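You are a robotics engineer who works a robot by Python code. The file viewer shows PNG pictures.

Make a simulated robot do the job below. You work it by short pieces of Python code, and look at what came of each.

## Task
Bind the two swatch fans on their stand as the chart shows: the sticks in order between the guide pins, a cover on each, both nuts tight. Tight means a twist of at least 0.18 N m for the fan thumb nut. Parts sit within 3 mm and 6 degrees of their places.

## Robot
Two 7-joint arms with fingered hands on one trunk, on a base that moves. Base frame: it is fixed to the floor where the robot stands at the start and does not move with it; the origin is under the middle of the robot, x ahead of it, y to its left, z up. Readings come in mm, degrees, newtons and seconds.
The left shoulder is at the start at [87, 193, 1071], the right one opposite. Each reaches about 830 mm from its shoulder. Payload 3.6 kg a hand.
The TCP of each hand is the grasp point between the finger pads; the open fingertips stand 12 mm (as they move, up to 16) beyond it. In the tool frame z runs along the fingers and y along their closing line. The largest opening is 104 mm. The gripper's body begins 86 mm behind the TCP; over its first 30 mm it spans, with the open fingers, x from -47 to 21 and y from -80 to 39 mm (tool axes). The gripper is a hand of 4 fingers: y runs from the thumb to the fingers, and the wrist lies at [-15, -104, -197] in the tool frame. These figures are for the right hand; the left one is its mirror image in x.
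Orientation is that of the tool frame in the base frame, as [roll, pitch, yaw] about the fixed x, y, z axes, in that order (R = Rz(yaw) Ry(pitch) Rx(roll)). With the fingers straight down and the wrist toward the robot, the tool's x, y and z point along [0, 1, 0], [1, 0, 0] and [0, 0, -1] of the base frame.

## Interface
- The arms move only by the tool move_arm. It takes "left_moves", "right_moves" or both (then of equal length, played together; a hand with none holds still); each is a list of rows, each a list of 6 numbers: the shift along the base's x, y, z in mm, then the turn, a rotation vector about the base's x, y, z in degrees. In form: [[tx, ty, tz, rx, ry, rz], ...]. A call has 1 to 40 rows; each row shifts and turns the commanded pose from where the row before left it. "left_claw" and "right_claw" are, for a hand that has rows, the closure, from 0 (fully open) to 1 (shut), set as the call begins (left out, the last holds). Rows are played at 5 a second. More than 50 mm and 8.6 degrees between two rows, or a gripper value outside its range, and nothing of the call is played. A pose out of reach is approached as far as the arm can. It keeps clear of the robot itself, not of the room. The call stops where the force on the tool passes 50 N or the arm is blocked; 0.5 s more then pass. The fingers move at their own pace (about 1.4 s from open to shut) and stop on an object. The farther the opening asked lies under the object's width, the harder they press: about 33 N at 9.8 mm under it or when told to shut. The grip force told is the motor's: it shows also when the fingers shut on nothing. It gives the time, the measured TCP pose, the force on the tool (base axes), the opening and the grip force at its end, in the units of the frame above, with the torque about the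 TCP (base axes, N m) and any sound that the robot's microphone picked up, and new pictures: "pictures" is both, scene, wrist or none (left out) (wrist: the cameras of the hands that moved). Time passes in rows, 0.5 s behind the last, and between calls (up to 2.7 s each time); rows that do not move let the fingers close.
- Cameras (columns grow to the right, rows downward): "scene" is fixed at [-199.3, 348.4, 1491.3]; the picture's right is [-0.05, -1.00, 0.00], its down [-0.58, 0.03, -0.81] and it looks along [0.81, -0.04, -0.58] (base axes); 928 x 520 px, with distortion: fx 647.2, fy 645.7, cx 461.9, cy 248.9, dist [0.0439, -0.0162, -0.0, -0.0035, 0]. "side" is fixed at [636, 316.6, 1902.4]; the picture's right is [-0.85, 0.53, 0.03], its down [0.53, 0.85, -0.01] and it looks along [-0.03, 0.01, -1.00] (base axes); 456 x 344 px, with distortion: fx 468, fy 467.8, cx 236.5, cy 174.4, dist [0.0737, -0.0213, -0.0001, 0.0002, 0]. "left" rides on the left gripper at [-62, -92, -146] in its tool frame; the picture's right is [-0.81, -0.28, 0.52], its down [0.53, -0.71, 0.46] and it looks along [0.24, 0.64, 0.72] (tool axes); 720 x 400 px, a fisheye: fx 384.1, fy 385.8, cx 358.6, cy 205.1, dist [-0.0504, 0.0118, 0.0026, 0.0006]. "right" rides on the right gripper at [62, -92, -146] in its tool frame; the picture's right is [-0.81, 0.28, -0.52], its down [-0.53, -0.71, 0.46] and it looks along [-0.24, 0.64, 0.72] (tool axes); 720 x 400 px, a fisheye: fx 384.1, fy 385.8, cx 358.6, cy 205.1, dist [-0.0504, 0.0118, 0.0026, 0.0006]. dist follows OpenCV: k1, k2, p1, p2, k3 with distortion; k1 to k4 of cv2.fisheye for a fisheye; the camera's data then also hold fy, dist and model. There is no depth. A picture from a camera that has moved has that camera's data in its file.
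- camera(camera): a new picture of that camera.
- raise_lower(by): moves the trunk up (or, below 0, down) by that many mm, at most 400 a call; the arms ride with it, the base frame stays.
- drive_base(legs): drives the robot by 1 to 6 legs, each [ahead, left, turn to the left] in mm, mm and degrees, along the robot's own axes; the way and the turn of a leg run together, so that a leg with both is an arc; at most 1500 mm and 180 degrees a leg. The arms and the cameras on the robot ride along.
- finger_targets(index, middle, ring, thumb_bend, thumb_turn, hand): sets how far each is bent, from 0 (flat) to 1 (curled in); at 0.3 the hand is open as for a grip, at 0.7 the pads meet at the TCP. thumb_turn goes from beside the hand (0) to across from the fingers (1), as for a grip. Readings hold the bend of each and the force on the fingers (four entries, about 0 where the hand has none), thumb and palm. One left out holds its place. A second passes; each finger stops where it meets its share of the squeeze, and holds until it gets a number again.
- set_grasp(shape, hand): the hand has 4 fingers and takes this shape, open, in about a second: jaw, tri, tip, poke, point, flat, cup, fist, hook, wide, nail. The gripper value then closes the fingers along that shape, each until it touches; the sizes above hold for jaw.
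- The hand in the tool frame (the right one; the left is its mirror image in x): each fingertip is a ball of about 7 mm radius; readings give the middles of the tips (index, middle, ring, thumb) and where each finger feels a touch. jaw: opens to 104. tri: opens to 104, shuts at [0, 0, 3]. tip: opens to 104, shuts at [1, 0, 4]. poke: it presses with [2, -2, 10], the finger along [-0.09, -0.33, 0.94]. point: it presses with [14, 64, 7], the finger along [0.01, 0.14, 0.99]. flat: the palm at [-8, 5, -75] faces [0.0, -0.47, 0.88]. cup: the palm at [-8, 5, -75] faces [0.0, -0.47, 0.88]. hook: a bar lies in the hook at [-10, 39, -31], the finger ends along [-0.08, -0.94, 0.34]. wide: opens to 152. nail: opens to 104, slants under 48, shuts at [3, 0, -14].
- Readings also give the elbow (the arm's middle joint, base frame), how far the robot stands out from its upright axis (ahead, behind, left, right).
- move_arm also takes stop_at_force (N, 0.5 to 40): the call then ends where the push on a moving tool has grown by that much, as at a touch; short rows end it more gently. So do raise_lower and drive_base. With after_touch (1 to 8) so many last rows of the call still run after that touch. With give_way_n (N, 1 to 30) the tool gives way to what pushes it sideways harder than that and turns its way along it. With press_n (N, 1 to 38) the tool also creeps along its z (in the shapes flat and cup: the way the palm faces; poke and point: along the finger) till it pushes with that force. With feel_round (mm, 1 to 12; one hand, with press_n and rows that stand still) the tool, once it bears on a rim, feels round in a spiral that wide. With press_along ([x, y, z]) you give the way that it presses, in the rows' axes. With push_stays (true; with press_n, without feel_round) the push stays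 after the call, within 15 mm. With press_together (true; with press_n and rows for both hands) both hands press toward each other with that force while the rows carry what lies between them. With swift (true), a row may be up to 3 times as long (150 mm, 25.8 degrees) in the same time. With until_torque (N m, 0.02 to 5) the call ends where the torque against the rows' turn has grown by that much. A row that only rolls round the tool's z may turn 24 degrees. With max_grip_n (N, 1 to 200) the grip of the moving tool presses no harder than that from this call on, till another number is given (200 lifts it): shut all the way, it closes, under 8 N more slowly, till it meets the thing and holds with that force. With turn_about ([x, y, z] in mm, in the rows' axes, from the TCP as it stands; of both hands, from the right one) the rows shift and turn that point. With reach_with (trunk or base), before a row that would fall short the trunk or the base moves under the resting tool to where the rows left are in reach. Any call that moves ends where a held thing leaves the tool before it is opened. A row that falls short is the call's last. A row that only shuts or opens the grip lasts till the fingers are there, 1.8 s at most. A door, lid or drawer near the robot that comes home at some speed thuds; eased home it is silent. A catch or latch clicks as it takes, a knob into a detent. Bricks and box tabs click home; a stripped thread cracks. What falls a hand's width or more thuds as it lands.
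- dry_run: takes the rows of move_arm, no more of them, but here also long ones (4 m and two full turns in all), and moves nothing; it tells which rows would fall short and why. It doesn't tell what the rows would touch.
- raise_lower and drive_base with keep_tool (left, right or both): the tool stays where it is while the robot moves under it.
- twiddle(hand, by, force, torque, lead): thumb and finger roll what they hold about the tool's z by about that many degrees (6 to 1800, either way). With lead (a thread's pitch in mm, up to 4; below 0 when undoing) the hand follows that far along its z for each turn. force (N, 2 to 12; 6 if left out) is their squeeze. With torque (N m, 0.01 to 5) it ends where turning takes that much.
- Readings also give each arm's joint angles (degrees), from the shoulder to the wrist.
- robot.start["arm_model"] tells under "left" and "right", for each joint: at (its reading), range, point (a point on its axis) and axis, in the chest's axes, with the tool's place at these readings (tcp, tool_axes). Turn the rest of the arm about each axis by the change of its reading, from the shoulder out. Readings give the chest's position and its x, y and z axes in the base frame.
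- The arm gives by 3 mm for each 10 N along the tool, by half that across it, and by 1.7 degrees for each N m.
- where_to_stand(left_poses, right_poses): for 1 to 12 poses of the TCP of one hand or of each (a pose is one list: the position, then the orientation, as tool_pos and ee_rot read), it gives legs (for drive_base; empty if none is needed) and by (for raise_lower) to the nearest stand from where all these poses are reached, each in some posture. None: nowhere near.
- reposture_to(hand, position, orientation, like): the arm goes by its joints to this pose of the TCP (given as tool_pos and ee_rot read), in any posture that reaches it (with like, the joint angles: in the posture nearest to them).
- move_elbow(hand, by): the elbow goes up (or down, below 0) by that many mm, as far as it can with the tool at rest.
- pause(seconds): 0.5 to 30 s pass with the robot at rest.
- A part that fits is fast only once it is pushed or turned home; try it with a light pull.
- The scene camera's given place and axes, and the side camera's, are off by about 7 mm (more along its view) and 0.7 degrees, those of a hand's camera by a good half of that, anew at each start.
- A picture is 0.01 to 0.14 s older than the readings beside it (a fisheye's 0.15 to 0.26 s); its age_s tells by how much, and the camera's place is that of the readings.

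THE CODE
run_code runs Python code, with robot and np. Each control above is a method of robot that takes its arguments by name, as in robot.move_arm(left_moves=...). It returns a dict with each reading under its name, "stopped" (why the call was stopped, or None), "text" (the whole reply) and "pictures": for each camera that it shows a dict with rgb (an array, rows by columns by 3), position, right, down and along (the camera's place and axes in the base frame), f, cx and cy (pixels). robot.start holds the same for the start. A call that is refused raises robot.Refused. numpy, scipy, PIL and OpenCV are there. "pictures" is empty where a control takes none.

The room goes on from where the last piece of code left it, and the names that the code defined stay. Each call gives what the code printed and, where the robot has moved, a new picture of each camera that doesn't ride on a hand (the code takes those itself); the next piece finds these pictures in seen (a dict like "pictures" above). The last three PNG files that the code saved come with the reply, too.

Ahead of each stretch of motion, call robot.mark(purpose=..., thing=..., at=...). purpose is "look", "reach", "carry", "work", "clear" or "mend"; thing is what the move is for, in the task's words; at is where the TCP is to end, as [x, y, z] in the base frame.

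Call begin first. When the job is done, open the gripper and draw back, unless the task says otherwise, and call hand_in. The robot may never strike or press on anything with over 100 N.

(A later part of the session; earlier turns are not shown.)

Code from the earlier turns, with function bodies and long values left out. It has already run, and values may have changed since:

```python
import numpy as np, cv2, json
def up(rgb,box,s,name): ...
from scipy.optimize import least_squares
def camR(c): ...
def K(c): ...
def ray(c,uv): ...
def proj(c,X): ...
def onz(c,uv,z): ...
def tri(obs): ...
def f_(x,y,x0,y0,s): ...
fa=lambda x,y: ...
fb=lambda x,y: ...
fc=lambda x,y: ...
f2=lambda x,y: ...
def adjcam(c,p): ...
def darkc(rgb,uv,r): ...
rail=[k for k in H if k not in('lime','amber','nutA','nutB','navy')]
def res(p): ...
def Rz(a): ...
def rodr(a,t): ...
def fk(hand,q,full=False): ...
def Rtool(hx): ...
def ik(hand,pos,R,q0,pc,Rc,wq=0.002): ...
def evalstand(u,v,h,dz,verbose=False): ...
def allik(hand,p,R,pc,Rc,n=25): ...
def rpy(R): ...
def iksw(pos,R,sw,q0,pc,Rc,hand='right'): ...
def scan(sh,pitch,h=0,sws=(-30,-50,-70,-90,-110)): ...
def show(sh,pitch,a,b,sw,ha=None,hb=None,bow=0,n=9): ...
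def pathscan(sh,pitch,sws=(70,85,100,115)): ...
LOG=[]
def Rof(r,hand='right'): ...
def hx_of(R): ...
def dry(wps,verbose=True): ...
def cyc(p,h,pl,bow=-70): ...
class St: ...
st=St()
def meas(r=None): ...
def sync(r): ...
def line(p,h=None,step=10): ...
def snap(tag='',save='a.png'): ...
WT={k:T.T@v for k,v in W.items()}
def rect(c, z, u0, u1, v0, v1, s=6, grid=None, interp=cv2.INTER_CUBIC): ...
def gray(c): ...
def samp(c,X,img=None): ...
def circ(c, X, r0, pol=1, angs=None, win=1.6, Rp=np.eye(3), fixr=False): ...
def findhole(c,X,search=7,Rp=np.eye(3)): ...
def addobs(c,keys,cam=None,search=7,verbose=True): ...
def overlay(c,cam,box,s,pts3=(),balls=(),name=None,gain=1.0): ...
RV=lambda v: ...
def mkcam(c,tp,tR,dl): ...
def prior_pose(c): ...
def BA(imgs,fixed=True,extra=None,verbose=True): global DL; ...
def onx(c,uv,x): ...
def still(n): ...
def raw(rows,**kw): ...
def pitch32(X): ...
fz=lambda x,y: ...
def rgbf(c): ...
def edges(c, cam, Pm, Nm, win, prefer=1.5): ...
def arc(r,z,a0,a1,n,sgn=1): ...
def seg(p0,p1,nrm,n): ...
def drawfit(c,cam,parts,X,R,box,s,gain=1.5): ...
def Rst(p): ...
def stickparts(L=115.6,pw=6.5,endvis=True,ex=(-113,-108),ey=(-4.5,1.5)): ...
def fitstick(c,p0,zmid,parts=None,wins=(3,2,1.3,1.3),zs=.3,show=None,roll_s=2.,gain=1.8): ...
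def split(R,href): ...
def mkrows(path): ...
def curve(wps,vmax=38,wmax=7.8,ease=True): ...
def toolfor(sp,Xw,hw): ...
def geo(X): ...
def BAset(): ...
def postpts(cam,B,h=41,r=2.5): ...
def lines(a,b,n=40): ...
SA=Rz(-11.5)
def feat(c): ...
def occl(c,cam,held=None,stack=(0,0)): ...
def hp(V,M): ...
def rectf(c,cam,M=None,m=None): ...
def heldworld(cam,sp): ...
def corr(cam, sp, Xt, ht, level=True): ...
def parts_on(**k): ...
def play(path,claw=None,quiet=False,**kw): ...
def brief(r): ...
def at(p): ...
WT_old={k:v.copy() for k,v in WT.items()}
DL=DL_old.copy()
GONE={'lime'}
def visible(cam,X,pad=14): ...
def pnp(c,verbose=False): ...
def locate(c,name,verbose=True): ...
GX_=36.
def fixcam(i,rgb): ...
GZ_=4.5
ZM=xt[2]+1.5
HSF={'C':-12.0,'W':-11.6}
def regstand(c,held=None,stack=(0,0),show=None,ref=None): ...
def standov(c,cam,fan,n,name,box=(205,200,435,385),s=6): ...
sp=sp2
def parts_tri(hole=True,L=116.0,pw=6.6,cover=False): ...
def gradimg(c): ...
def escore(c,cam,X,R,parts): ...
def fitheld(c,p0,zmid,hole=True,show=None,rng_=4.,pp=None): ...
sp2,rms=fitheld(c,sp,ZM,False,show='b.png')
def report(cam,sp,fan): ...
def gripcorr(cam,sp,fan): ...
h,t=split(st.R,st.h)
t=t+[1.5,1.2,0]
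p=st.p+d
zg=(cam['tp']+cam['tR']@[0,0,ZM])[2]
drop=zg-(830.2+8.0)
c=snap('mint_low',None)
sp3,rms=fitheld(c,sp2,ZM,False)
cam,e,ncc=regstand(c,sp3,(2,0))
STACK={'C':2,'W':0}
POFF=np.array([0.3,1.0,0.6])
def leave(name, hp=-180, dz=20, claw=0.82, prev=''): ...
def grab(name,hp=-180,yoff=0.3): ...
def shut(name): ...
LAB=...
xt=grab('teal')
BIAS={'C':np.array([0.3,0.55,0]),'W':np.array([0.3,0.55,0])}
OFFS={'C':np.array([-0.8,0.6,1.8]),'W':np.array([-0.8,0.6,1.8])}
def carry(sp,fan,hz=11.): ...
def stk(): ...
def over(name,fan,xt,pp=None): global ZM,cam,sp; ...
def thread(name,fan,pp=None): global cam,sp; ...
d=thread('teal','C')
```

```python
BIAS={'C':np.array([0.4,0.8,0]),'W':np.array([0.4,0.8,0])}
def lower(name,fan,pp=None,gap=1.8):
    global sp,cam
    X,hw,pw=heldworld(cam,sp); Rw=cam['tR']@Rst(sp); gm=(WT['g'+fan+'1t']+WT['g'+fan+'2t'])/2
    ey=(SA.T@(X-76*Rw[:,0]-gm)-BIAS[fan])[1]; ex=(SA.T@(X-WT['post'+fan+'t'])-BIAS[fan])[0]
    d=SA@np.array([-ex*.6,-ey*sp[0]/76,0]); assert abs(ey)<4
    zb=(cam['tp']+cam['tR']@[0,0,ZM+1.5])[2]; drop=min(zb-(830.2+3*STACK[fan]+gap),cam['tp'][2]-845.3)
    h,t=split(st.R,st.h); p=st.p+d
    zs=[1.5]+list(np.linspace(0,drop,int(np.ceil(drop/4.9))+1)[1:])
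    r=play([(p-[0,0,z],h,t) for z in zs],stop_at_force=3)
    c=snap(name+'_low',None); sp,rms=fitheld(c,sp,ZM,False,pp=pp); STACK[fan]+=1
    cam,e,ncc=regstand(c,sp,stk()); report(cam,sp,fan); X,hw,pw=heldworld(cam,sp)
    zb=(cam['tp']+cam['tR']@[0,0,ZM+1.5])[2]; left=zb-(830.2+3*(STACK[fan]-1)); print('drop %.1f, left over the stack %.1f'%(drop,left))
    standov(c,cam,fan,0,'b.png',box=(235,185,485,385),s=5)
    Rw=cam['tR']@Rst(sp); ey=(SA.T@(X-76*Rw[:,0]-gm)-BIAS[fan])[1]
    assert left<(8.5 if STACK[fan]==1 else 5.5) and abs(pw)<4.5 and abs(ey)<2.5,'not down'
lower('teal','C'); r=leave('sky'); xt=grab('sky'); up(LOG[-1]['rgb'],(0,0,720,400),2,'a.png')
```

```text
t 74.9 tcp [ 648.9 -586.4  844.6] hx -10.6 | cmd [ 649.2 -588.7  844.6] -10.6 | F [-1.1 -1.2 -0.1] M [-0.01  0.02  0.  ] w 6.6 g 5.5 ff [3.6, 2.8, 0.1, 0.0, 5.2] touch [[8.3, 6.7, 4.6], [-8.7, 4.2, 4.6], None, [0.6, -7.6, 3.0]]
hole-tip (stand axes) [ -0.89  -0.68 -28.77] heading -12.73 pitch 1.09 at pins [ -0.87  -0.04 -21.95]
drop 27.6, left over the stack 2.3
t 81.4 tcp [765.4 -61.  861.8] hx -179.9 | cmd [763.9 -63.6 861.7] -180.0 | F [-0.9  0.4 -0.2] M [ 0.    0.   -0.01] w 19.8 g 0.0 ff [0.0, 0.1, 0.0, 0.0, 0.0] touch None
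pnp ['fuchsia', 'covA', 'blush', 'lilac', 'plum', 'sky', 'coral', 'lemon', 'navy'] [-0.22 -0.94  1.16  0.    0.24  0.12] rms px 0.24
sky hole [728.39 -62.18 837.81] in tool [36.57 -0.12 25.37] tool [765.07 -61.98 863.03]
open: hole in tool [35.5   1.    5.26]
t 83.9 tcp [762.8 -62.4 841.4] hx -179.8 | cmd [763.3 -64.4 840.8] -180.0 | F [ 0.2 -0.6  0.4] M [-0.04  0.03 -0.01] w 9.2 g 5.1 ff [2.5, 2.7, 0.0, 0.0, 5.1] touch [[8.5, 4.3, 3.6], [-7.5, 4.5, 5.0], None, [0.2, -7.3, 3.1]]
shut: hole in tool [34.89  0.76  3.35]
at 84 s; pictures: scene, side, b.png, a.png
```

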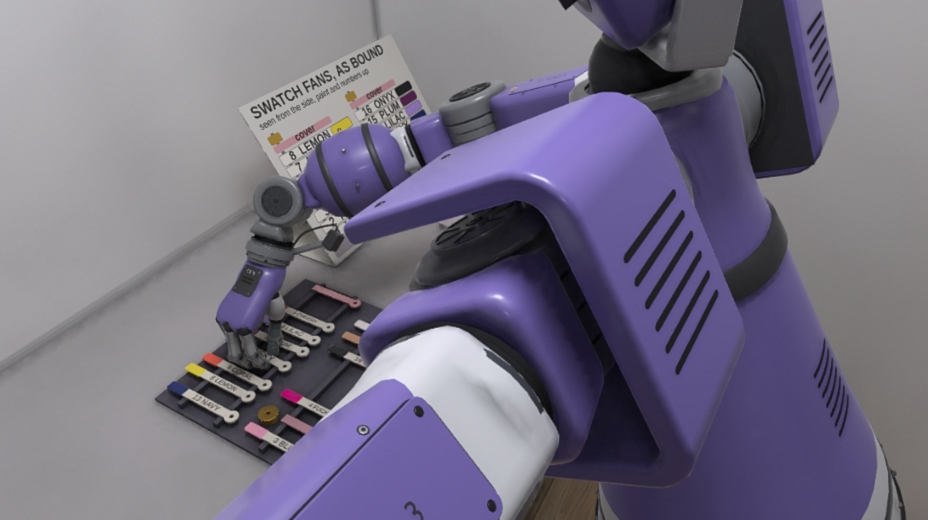

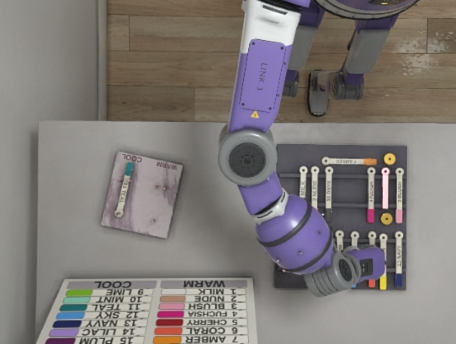

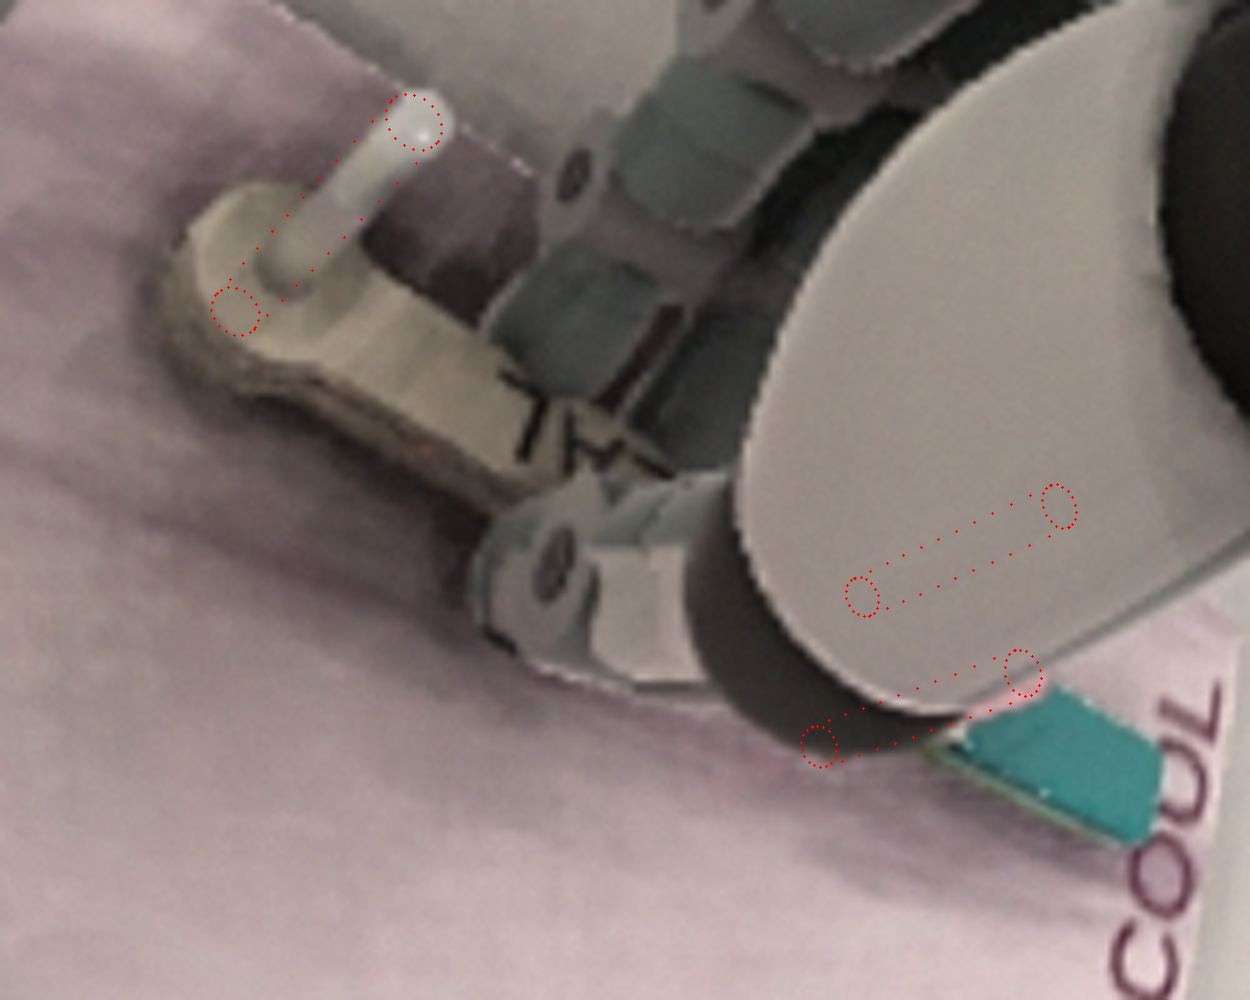

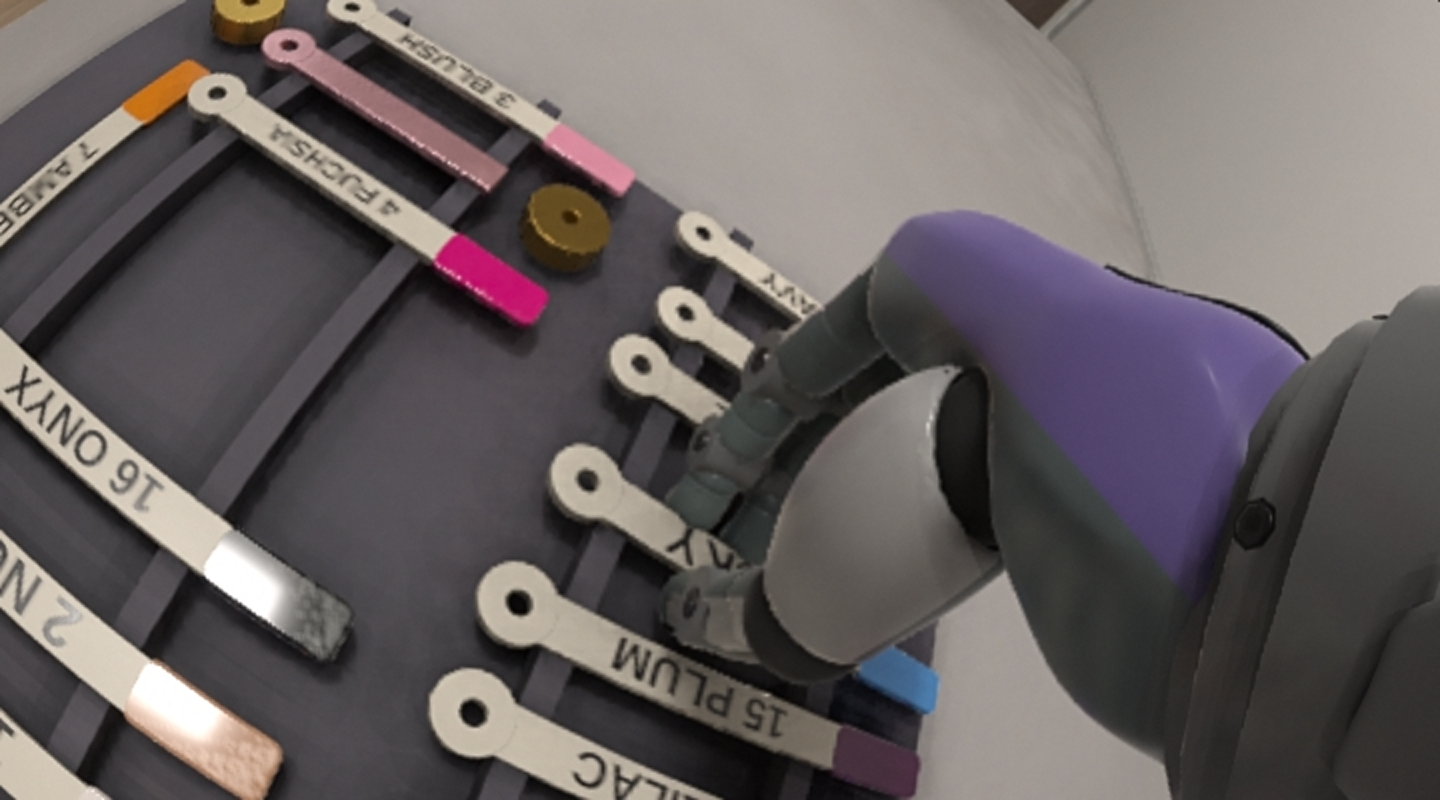

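```python
from scipy.sparse import lil_matrix
def refine_tray():
    imgs=[k for k in LOG if k.get('obs') and any(a in k['obs'] for a in rail+['navy'])]
    ks=[k for k in rail+['navy','amber'] if k!='mint']; pp=[prior_pose(k) for k in imgs]; n=len(imgs)
    O=[[(ks.index(a),u) for a,u in k['obs'].items() if a in ks and not(a=='amber' and k['tag'].startswith('lime'))] for k in imgs]
    Z=np.array([837.8]*(len(ks)-1)+[827.8]); U0=np.array([WT_old[k][:2] for k in ks])
    def f(p):
        X=np.c_[p[6*n:].reshape(-1,2),Z]; r=[]
        for i,k in enumerate(imgs):
            e=p[6*i:6*i+6]; cm=mkcam(k,pp[i][0]+e[:3],RV(e[3:])@pp[i][1],DL)
            Xi=X[[a for a,_ in O[i]]]; w=np.clip(200/np.linalg.norm(Xi-cm['position'],axis=1),0,1)
            r+=[((proj(cm,Xi)-np.array([u for _,u in O[i]]))/.25*w[:,None]).ravel(),e[:2]/1.2,[e[2]/.7],e[3:5]/.15,[e[5]/.5]]
        r.append(((X[:,:2]-U0)/.7).ravel()); return np.concatenate(r)
    s=least_squares(f,np.r_[np.zeros(6*n),U0.ravel()],loss='soft_l1',max_nfev=15)
    X=s.x[6*n:].reshape(-1,2)
    for k,x,z in zip(ks,X,Z): WT[k]=np.r_[x,z]
    print({k:tuple(np.round(x,1).tolist()) for k,x in zip(ks,X)}); print({k['tag']:round(float(pp[i][0][2]+s.x[6*i+2]),1) for i,k in enumerate(imgs)})
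refine_tray(); cam,X,xt=locate(LOG[-1],'sky')
over('sky','C',xt); d=thread('sky','C')
```

```text
{'teal': (582.4, -218.7), 'milk': (582.4, -186.6), 'nude': (582.3, -154.7), 'onyx': (582.4, -122.7), 'fuchsia': (582.5, -26.8), 'covA': (582.5, 5.1), 'blush': (582.5, 37.1), 'covB': (727.7, -219.0), 'cherry': (727.7, -155.4), 'lilac': (727.6, -122.7), 'plum': (726.1, -92.4), 'sky': (728.2, -61.9), 'coral': (727.7, -23.8), 'lemon': (732.2, 1.7), 'navy': (726.0, 36.7), 'amber': (560.2, -127.8)}
{'afterdrive': 1046.7, 'lime_hover': 900.6, 'lime_low': 825.1, 'lime_press': 821.5, 'lime_press2': 820.2, 'lime_press3': 819.5, 'mint_pre': 862.6, 'mint_down': 839.4, 'mint_shut': 839.0, 'mint_open1': 837.6, 'mint_down2': 841.8, 'mint_shut2': 841.7, 'teal_pre': 862.3, 'teal_down': 842.7, 'teal_shut': 842.1, 'sky_pre': 862.3, 'sky_down': 842.4, 'sky_shut': 841.1}
pnp ['fuchsia', 'covA', 'lilac', 'plum', 'coral', 'lemon', 'navy'] [ 0.37  0.1  -0.78 -0.14  0.08  0.1 ] rms px 2.61
sky hole [728.6  -62.06 837.8 ] in tool [34.96  0.54  2.98] tool [763.56 -62.42 840.81]
on rails [34.99  0.11  2.32  1.12  1.39  0.3 ] 0.39
t 89.3 tcp [ 650.8 -586.6  881.9] hx -10.6 | cmd [ 651.7 -589.7  883. ] -10.9 | F [-0.  -0.4  0.9] M [-0.02 -0.    0.  ] w 6.7 g 5.3 ff [2.0, 2.3, 0.0, 0.0, 4.3] touch [[9.5, 3.8, 3.5], [-7.7, 3.9, 3.4], None, [-0.7, -8.1, 3.9]]
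held [35.21 -0.69  2.87  1.43  1.02  2.39] 0.22
reg [ 1.3  -1.9   1.4  -0.38] 0.74
hole-tip (stand axes) [1.72 1.59 8.29] heading -12.12 pitch -1.24 at pins [ 1.73  1.42 18.21]
step [ -1.55  -0.56 -10.55] 0.12
t 90.8 tcp [ 650.  -587.6  872.4] hx -10.6 | cmd [ 650.2 -590.2  872.5] -10.8 | F [0.1 0.2 0.5] M [-0.01 -0.01  0.01] w 6.6 g 5.0 ff [2.4, 2.5, 0.0, 0.0, 4.9] touch [[9.3, 2.6, 3.8], [-8.7, 4.0, 3.9], None, [0.1, -7.6, 3.2]]
change in hand [ 0.08  0.27  0.06 -0.11  0.35 -1.05] 0.25
reg [ 0.33 -1.88  0.73 -0.56] 0.73
hole-tip (stand axes) [ 0.37  0.32 -1.43] heading -12.58 pitch -0.12 at pins [0.37 0.77 7.  ]
at 91 s; pictures: scene, side, b.png, a.png
```

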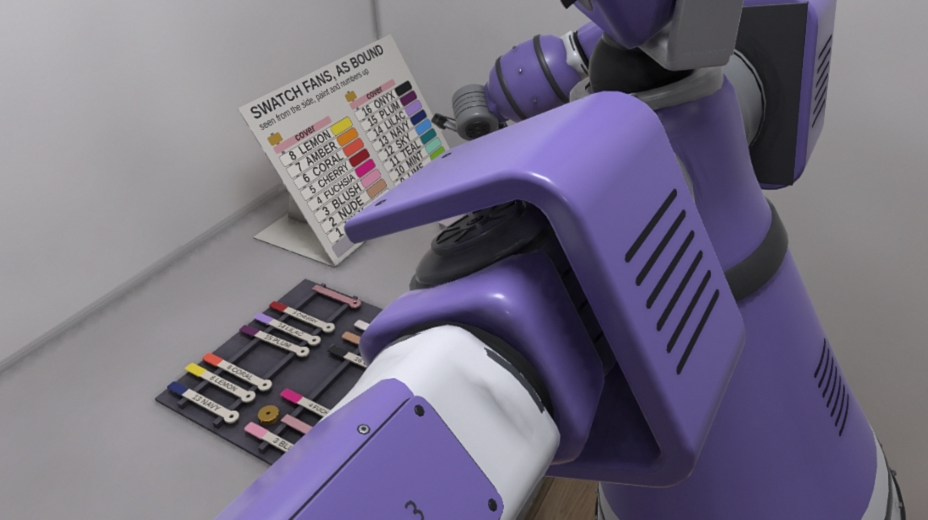

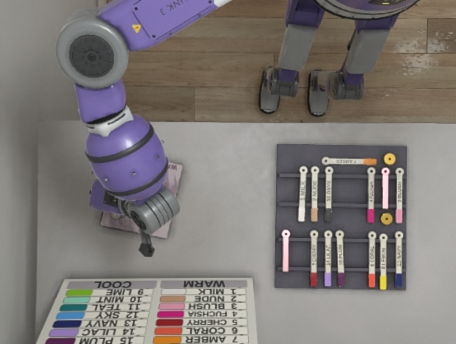

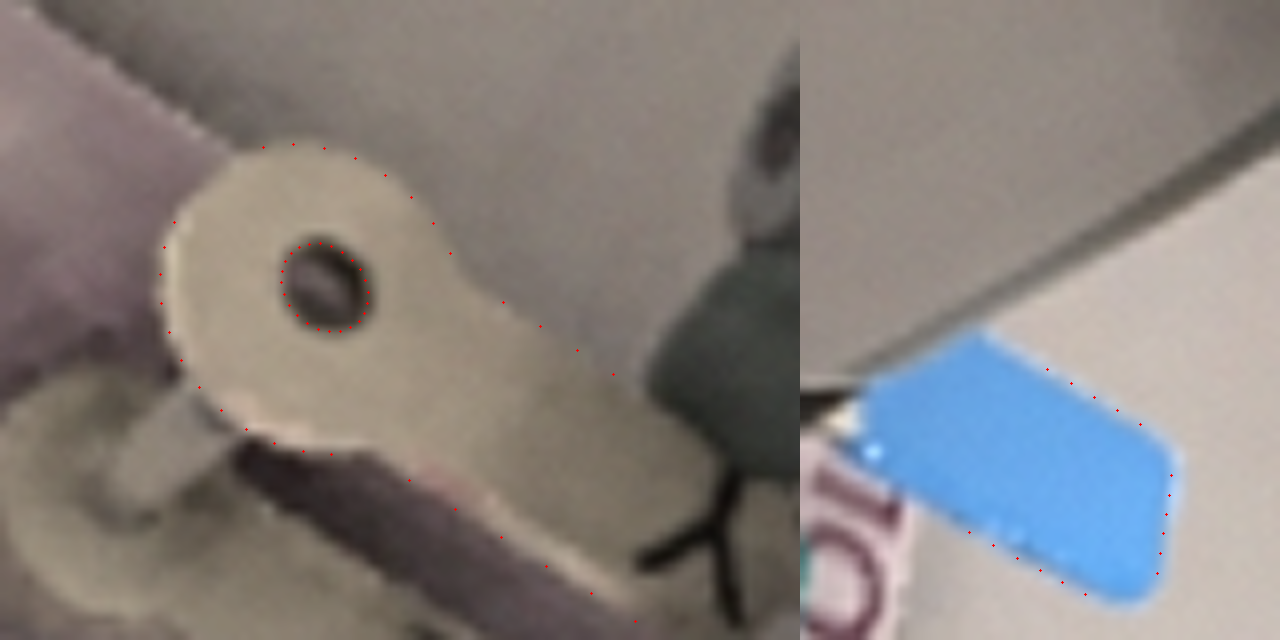

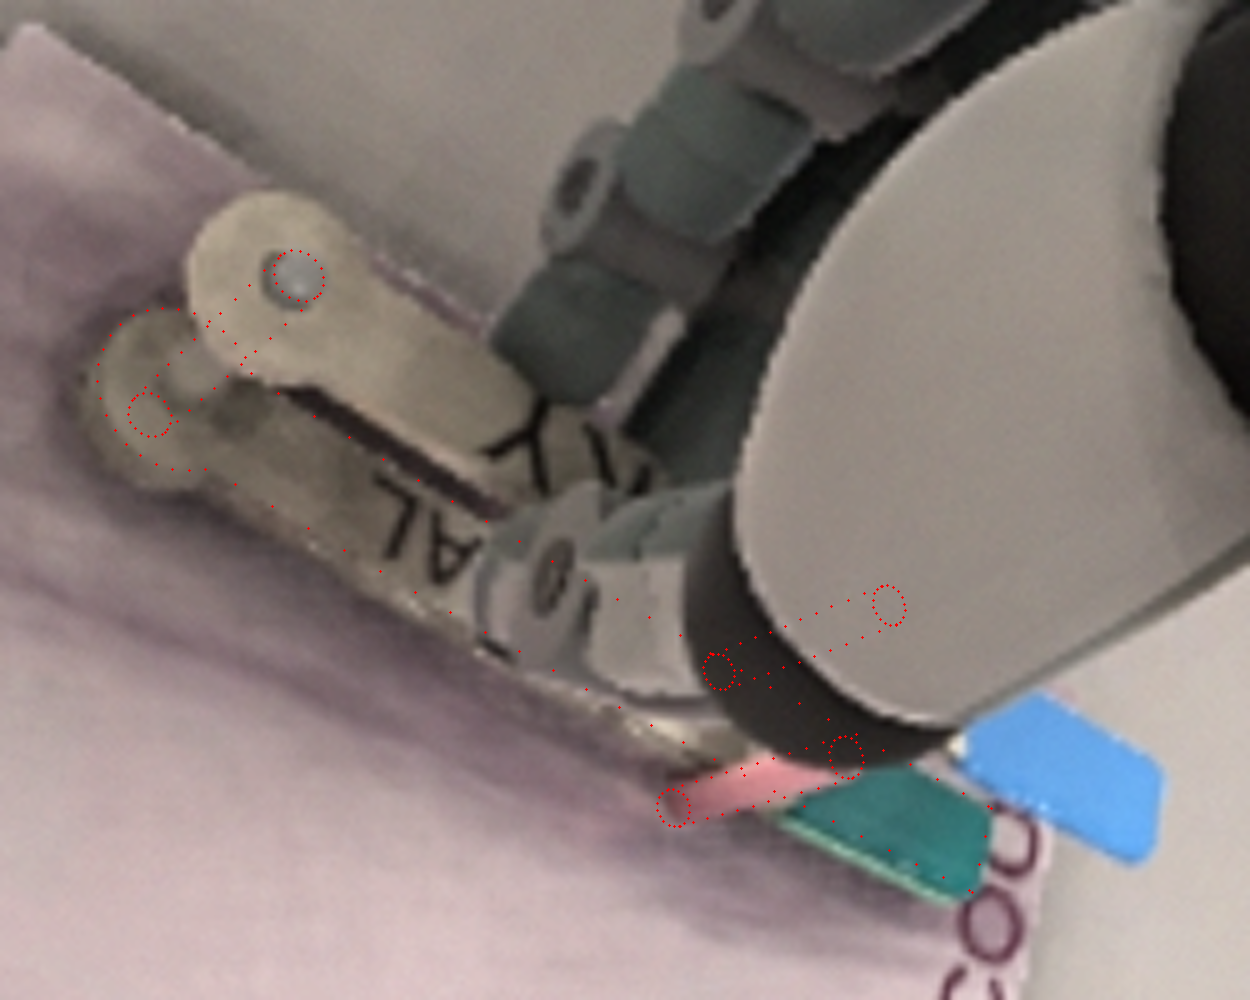

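```python
for tg in('sky_pre','sky_down','sky_shut'):
    k=[a for a in LOG if a['tag']==tg][0]; cm=pnp(k); print(tg,{a:(proj(cm,WT[a])-u).round(1).tolist() for a,u in k['obs'].items()})
BIAS={'C':np.array([0.4,0.65,0]),'W':np.array([0.4,0.65,0])}
lower('sky','C'); r=leave('navy'); c=snap('x','a.png'); locate(c,'navy'); LOG.pop();
```

```text
sky_pre {'fuchsia': [-0.1, -0.2], 'covA': [0.1, -0.2], 'blush': [0.0, 0.1], 'lilac': [0.5, -0.2], 'plum': [-0.8, 0.4], 'coral': [0.2, 0.2], 'lemon': [-0.1, -0.2], 'navy': [-0.0, 0.0]}
sky_down {'fuchsia': [-0.2, -0.1], 'covA': [0.0, -0.1], 'lilac': [-0.2, 0.3], 'plum': [1.8, -6.2], 'coral': [-0.1, 0.0], 'lemon': [0.0, 0.2], 'navy': [0.0, 0.2]}
sky_shut {'fuchsia': [-0.1, 0.0], 'covA': [-0.0, -0.3], 'lilac': [-0.1, 0.0], 'plum': [3.1, -9.2], 'coral': [-0.3, 0.4], 'lemon': [-0.0, 0.4], 'navy': [-0.0, 0.1]}
t 92.6 tcp [ 650.1 -586.8  846.9] hx -10.6 | cmd [ 650.2 -590.3  846.9] -10.8 | F [-0.  -0.1  0.9] M [-0.05 -0.01 -0.01] w 6.4 g 4.9 ff [2.3, 2.5, 0.1, 0.0, 4.8] touch [[9.3, 4.8, 4.0], [-8.8, 4.7, 4.7], None, [0.2, -8.1, 3.1]]
hole-tip (stand axes) [  0.12  -0.22 -26.76] heading -13.45 pitch -1.81 at pins [  0.19   1.38 -16.09]
drop 25.5, left over the stack 3.0
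t 99.3 tcp [762.   36.3 862.1] hx -179.8 | cmd [761.7  35.4 861.7] -180.0 | F [-0.3  0.8  0.7] M [-0.07  0.   -0.01] w 16.6 g 0.1 ff [0.1, 0.0, 0.0, 0.0, 0.0] touch None
pnp ['covA', 'blush', 'coral', 'lemon', 'navy'] [-0.79 -0.19 -0.6  -0.01  0.01  0.02] rms px 0.16
navy hole [726.05  36.85 837.8 ] in tool [35.61  0.55 23.96] tool [761.62  36.49 861.82]
at 99 s; pictures: scene, side, b.png, a.png
```

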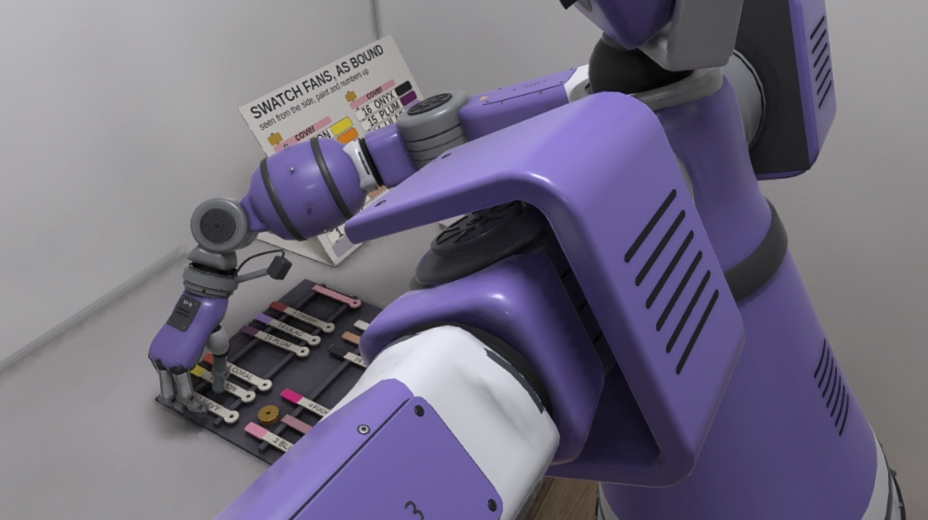

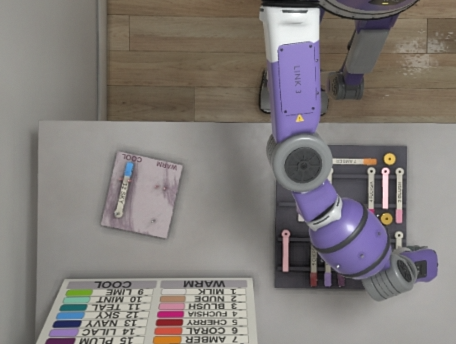

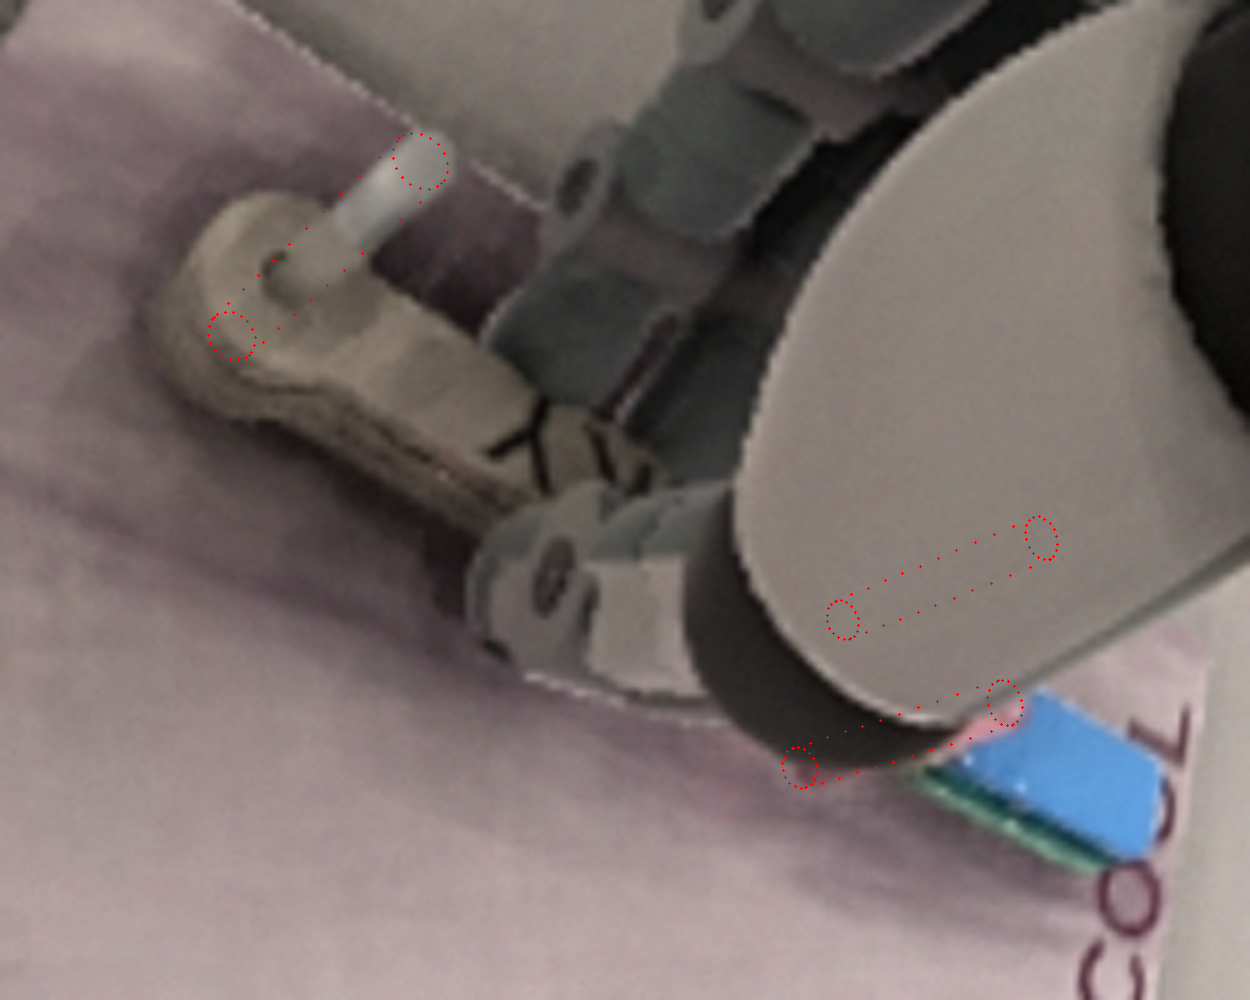

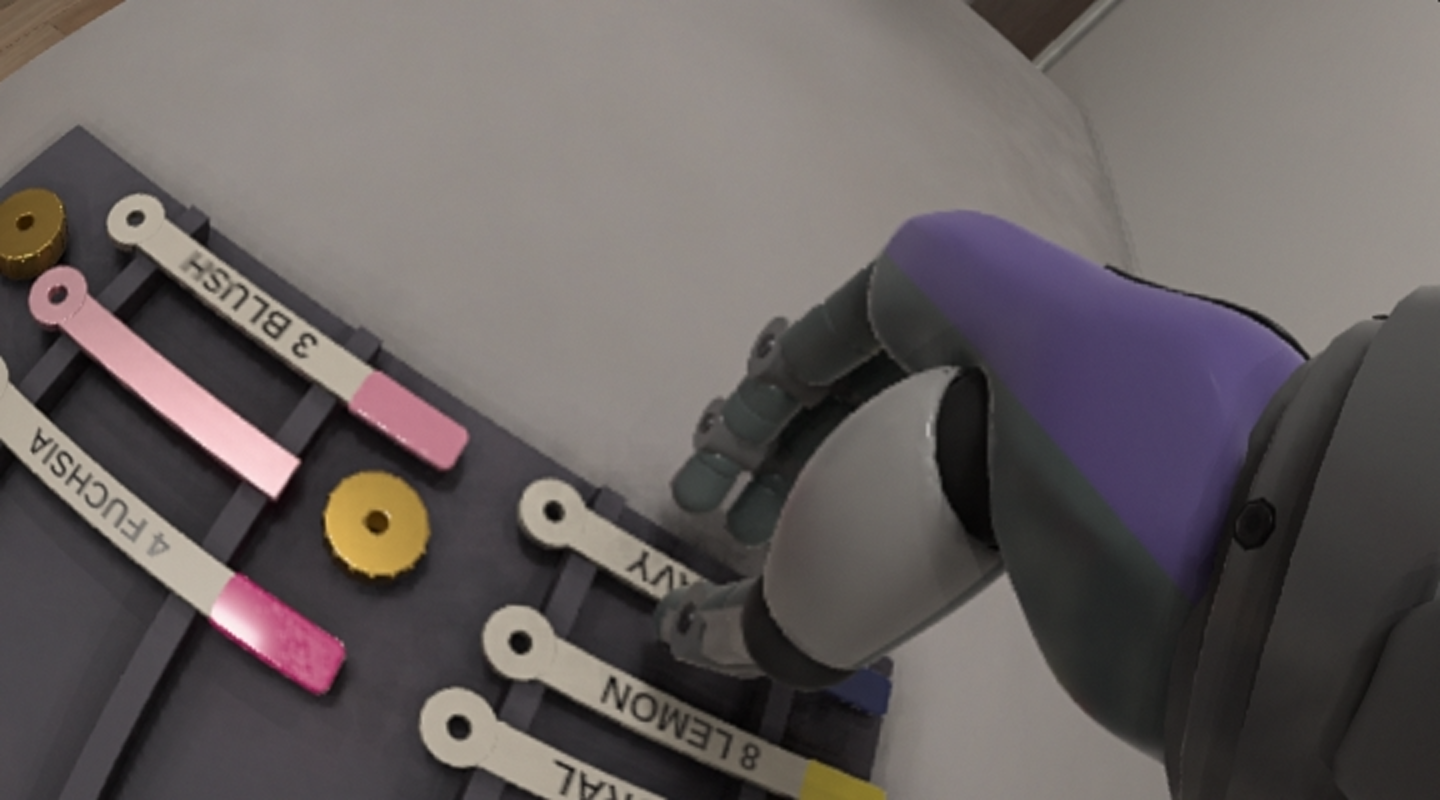

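```python
k=[a for a in LOG if a['tag']=='sky_shut'][0]; MOVED={'plum'}
GONE.add('plum'); cm=pnp(k); WT['plum']=findhole(cm,WT['plum']+[0,-4,0],4)[0]; print('plum now',WT['plum'])
xt=grab('navy'); over('navy','C',xt); d=thread('navy','C')
```

```text
plum now [726.57 -96.95 837.8 ]
pnp ['covA', 'blush', 'coral', 'lemon', 'navy'] [-0.78 -0.18 -0.61 -0.01  0.01  0.02] rms px 0.17
navy hole [726.04  36.85 837.8 ] in tool [35.62  0.55 23.96] tool [761.62  36.49 861.82]
open: hole in tool [34.82  0.22  5.47]
t 101.7 tcp [760.1  36.5 842.1] hx -179.7 | cmd [762.1  35.2 842.2] -180.0 | F [ 0.5 -0.6  0.2] M [-0.03 -0.05 -0.01] w 7.2 g 4.9 ff [2.7, 2.8, 0.1, 0.1, 5.5] touch [[8.2, 6.0, 3.6], [-8.6, 6.0, 3.6], None, [-0.3, -6.9, 3.0]]
shut: hole in tool [34.54  0.86  4.31]
on rails [34.52  0.6   3.88  0.74  0.18  1.76] 0.49
t 107.1 tcp [ 652.3 -586.7  884.2] hx -12.0 | cmd [ 652.4 -588.7  884.3] -12.1 | F [-0.6  0.2 -0.1] M [0.01 0.02 0.01] w 6.8 g 5.3 ff [2.3, 2.9, 0.1, 0.0, 5.1] touch [[8.8, 5.1, 4.8], [-9.0, 5.0, 3.7], None, [0.1, -6.8, 2.9]]
held [34.68 -0.23  3.48  1.47 -0.29  2.08] 0.27
reg [ 0.48 -1.    0.59 -0.47] 0.75
hole-tip (stand axes) [2.1  1.66 9.22] heading -12.32 pitch -0.95 at pins [ 2.1   1.77 18.75]
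step [ -1.98  -0.83 -11.29] 0.32
t 108.4 tcp [ 650.1 -588.2  873. ] hx -11.7 | cmd [ 650.5 -589.6  873. ] -11.8 | F [-0.1 -0.1 -0.2] M [ 0.01 -0.    0.02] w 6.8 g 4.8 ff [2.3, 2.9, 0.0, 0.0, 5.2] touch [[8.8, 4.6, 4.3], [-8.9, 4.5, 3.9], None, [-0.1, -6.4, 2.4]]
change in hand [-0.   -0.03  0.02 -0.01 -0.08  0.29] 0.31
reg [ 0.29 -0.85  1.64 -0.51] 0.74
hole-tip (stand axes) [-0.29  0.41 -0.38] heading -11.93 pitch 0.18 at pins [-0.3  -0.    7.66]
at 108 s; pictures: scene, side, b.png, a.png
```

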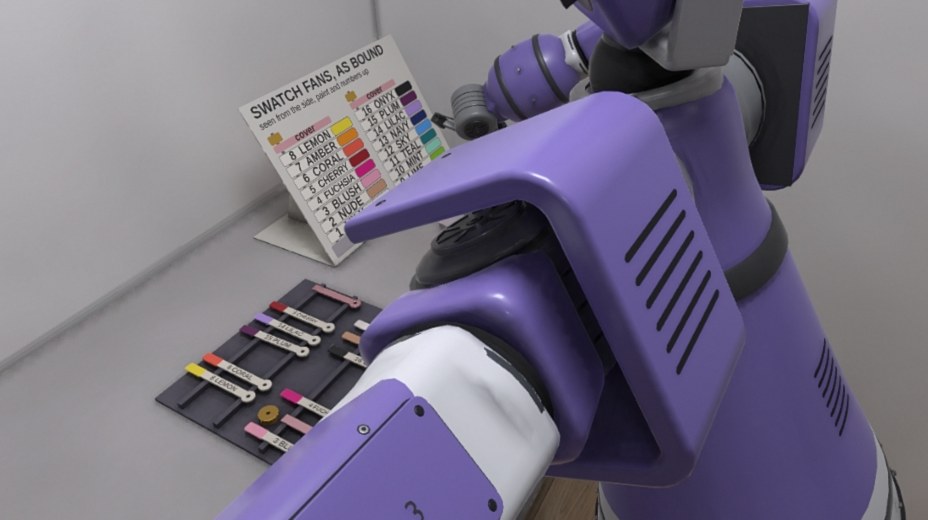

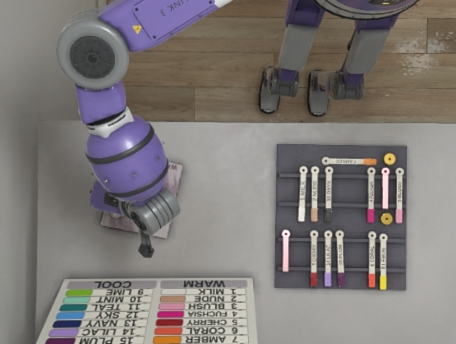

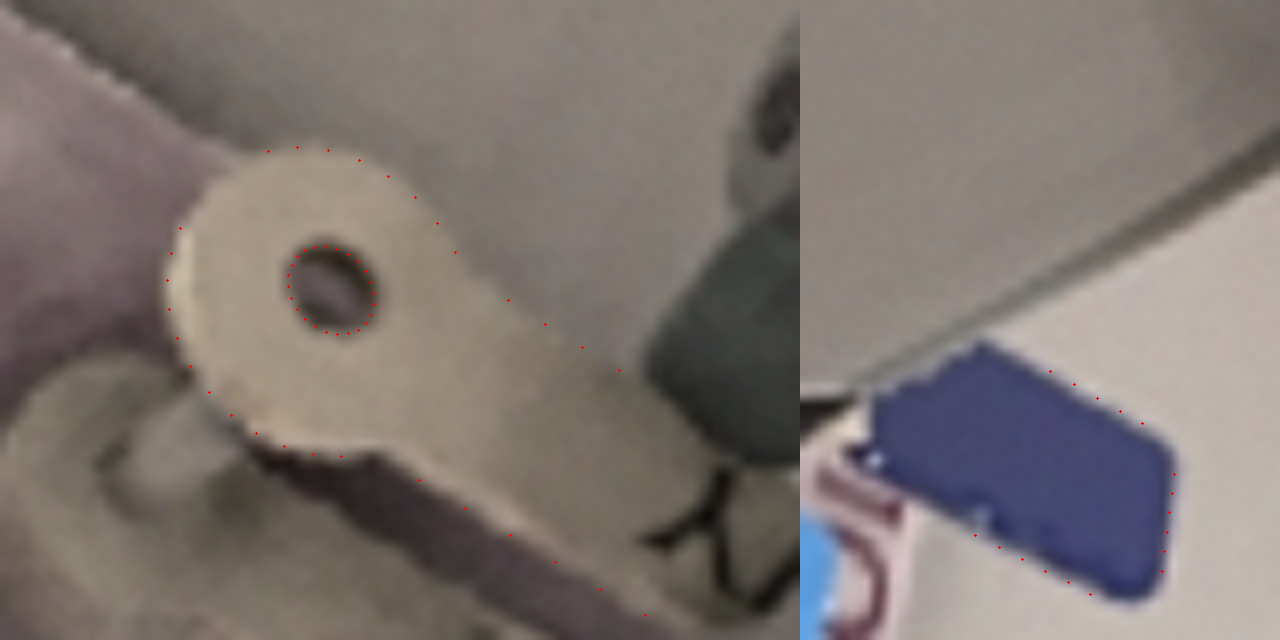

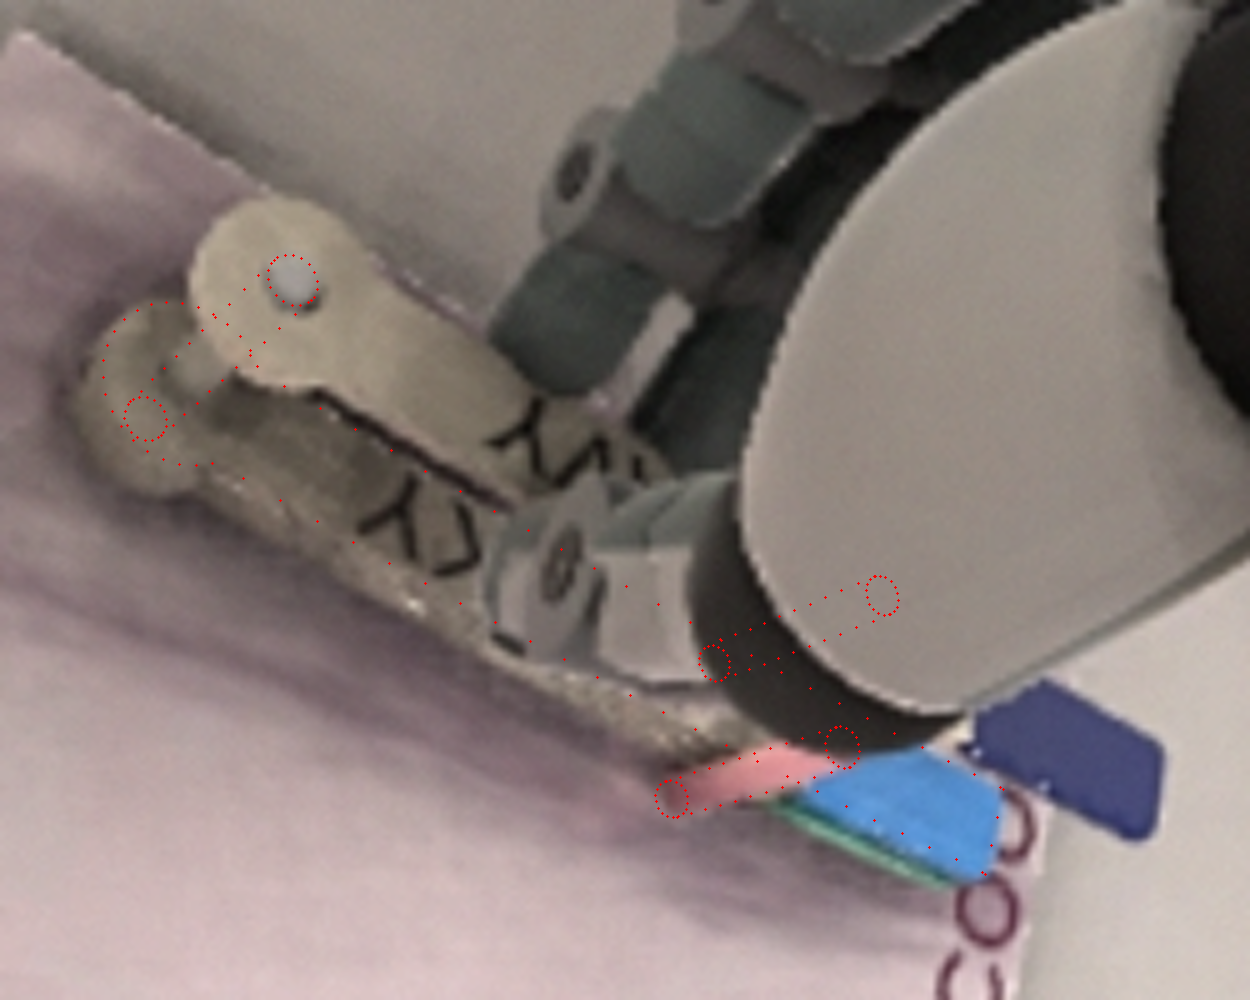

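```python
BIAS={'C':np.array([0.2,0.6,0]),'W':np.array([0.2,0.6,0])}; OFFS={'C':np.array([0.9,1.3,0.3]),'W':np.array([0.9,1.3,0.3])}
def over(name,fan,xt,pp=None):
    global ZM,sp,cam
    ZM=(xt[2]+GZ_)/2+1.5
    sp,rms=fitheld(LOG[-1],[xt[0],xt[1],xt[2],0,1.0,0],xt[2]+1.5,pp=pp,rng_=3); print('on rails',sp,round(rms,2))
    sp=sp+[0.2,-.7,-.2,.5,-.4,0]; sp[5]=0
    robot.mark(purpose='carry',thing='stick '+LAB[name] if name[:3]!='cov' else 'cover',at=at(WT['post'+fan+'b']-SA[:,0]*36+[0,0,max(14.5,3*STACK[fan]+8)]))
    carry(sp,fan,10)
    c=snap(name+'_over',None); sp,rms=fitheld(c,sp,ZM,show='b.png',pp=pp); print('held',sp,round(rms,2))
    cam,e,ncc=regstand(c,sp,stk()); print('reg',e,round(ncc,2)); report(cam,sp,fan)
    return rms,ncc
HSF['C']=-12.2
lower('navy','C'); r=leave('lilac',claw=0.855); xt=grab('lilac',yoff=1.0); up(LOG[-1]['rgb'],(0,0,720,400),2,'a.png')
```

```text
t 109.9 tcp [ 650.8 -589.3  849.5] hx -11.7 | cmd [ 650.8 -589.3  849.6] -11.8 | F [-0.7 -0.2  3.5] M [ 0.04  0.03 -0.03] w 8.1 g 5.2 ff [2.2, 3.5, 0.1, 0.1, 6.2] touch [[8.9, 6.6, 3.9], [-8.8, 5.4, 2.5], None, [-0.3, -5.7, 2.9]]
hole-tip (stand axes) [  1.13   0.56 -24.78] heading -10.45 pitch -0.32 at pins [  1.13  -1.82 -16.08]
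drop 23.4, left over the stack 1.1
t 116.6 tcp [ 763.8 -120.4  860.7] hx -179.7 | cmd [ 763.3 -124.   861.7] -180.0 | F [0.3 0.4 0.8] M [0. 0. 0.] w 13.8 g 0.1 ff [0.0, 0.1, 0.1, 0.1, 0.0] touch None
pnp ['nude', 'onyx', 'fuchsia', 'cherry', 'lilac', 'coral', 'lemon', 'amber'] [-0.22 -1.48 -0.27 -0.12  0.13 -0.05] rms px 0.25
lilac hole [ 727.47 -122.86  837.8 ] in tool [35.92 -1.08 23.15] tool [ 763.42 -121.73  860.9 ]
open: hole in tool [36.28  1.48  5.36]
t 119.0 tcp [ 763.4 -124.4  842.6] hx -179.6 | cmd [ 763.3 -126.4  843. ] -180.0 | F [-1.1 -0.3  0.5] M [-0.01  0.02  0.01] w 7.1 g 5.2 ff [2.4, 2.8, 0.0, 0.1, 5.1] touch [[9.2, 6.9, 4.0], [-7.8, 5.0, 4.0], None, [0.8, -7.4, 4.1]]
shut: hole in tool [36.16  2.29  4.66]
at 119 s; pictures: scene, side, b.png, a.png
```

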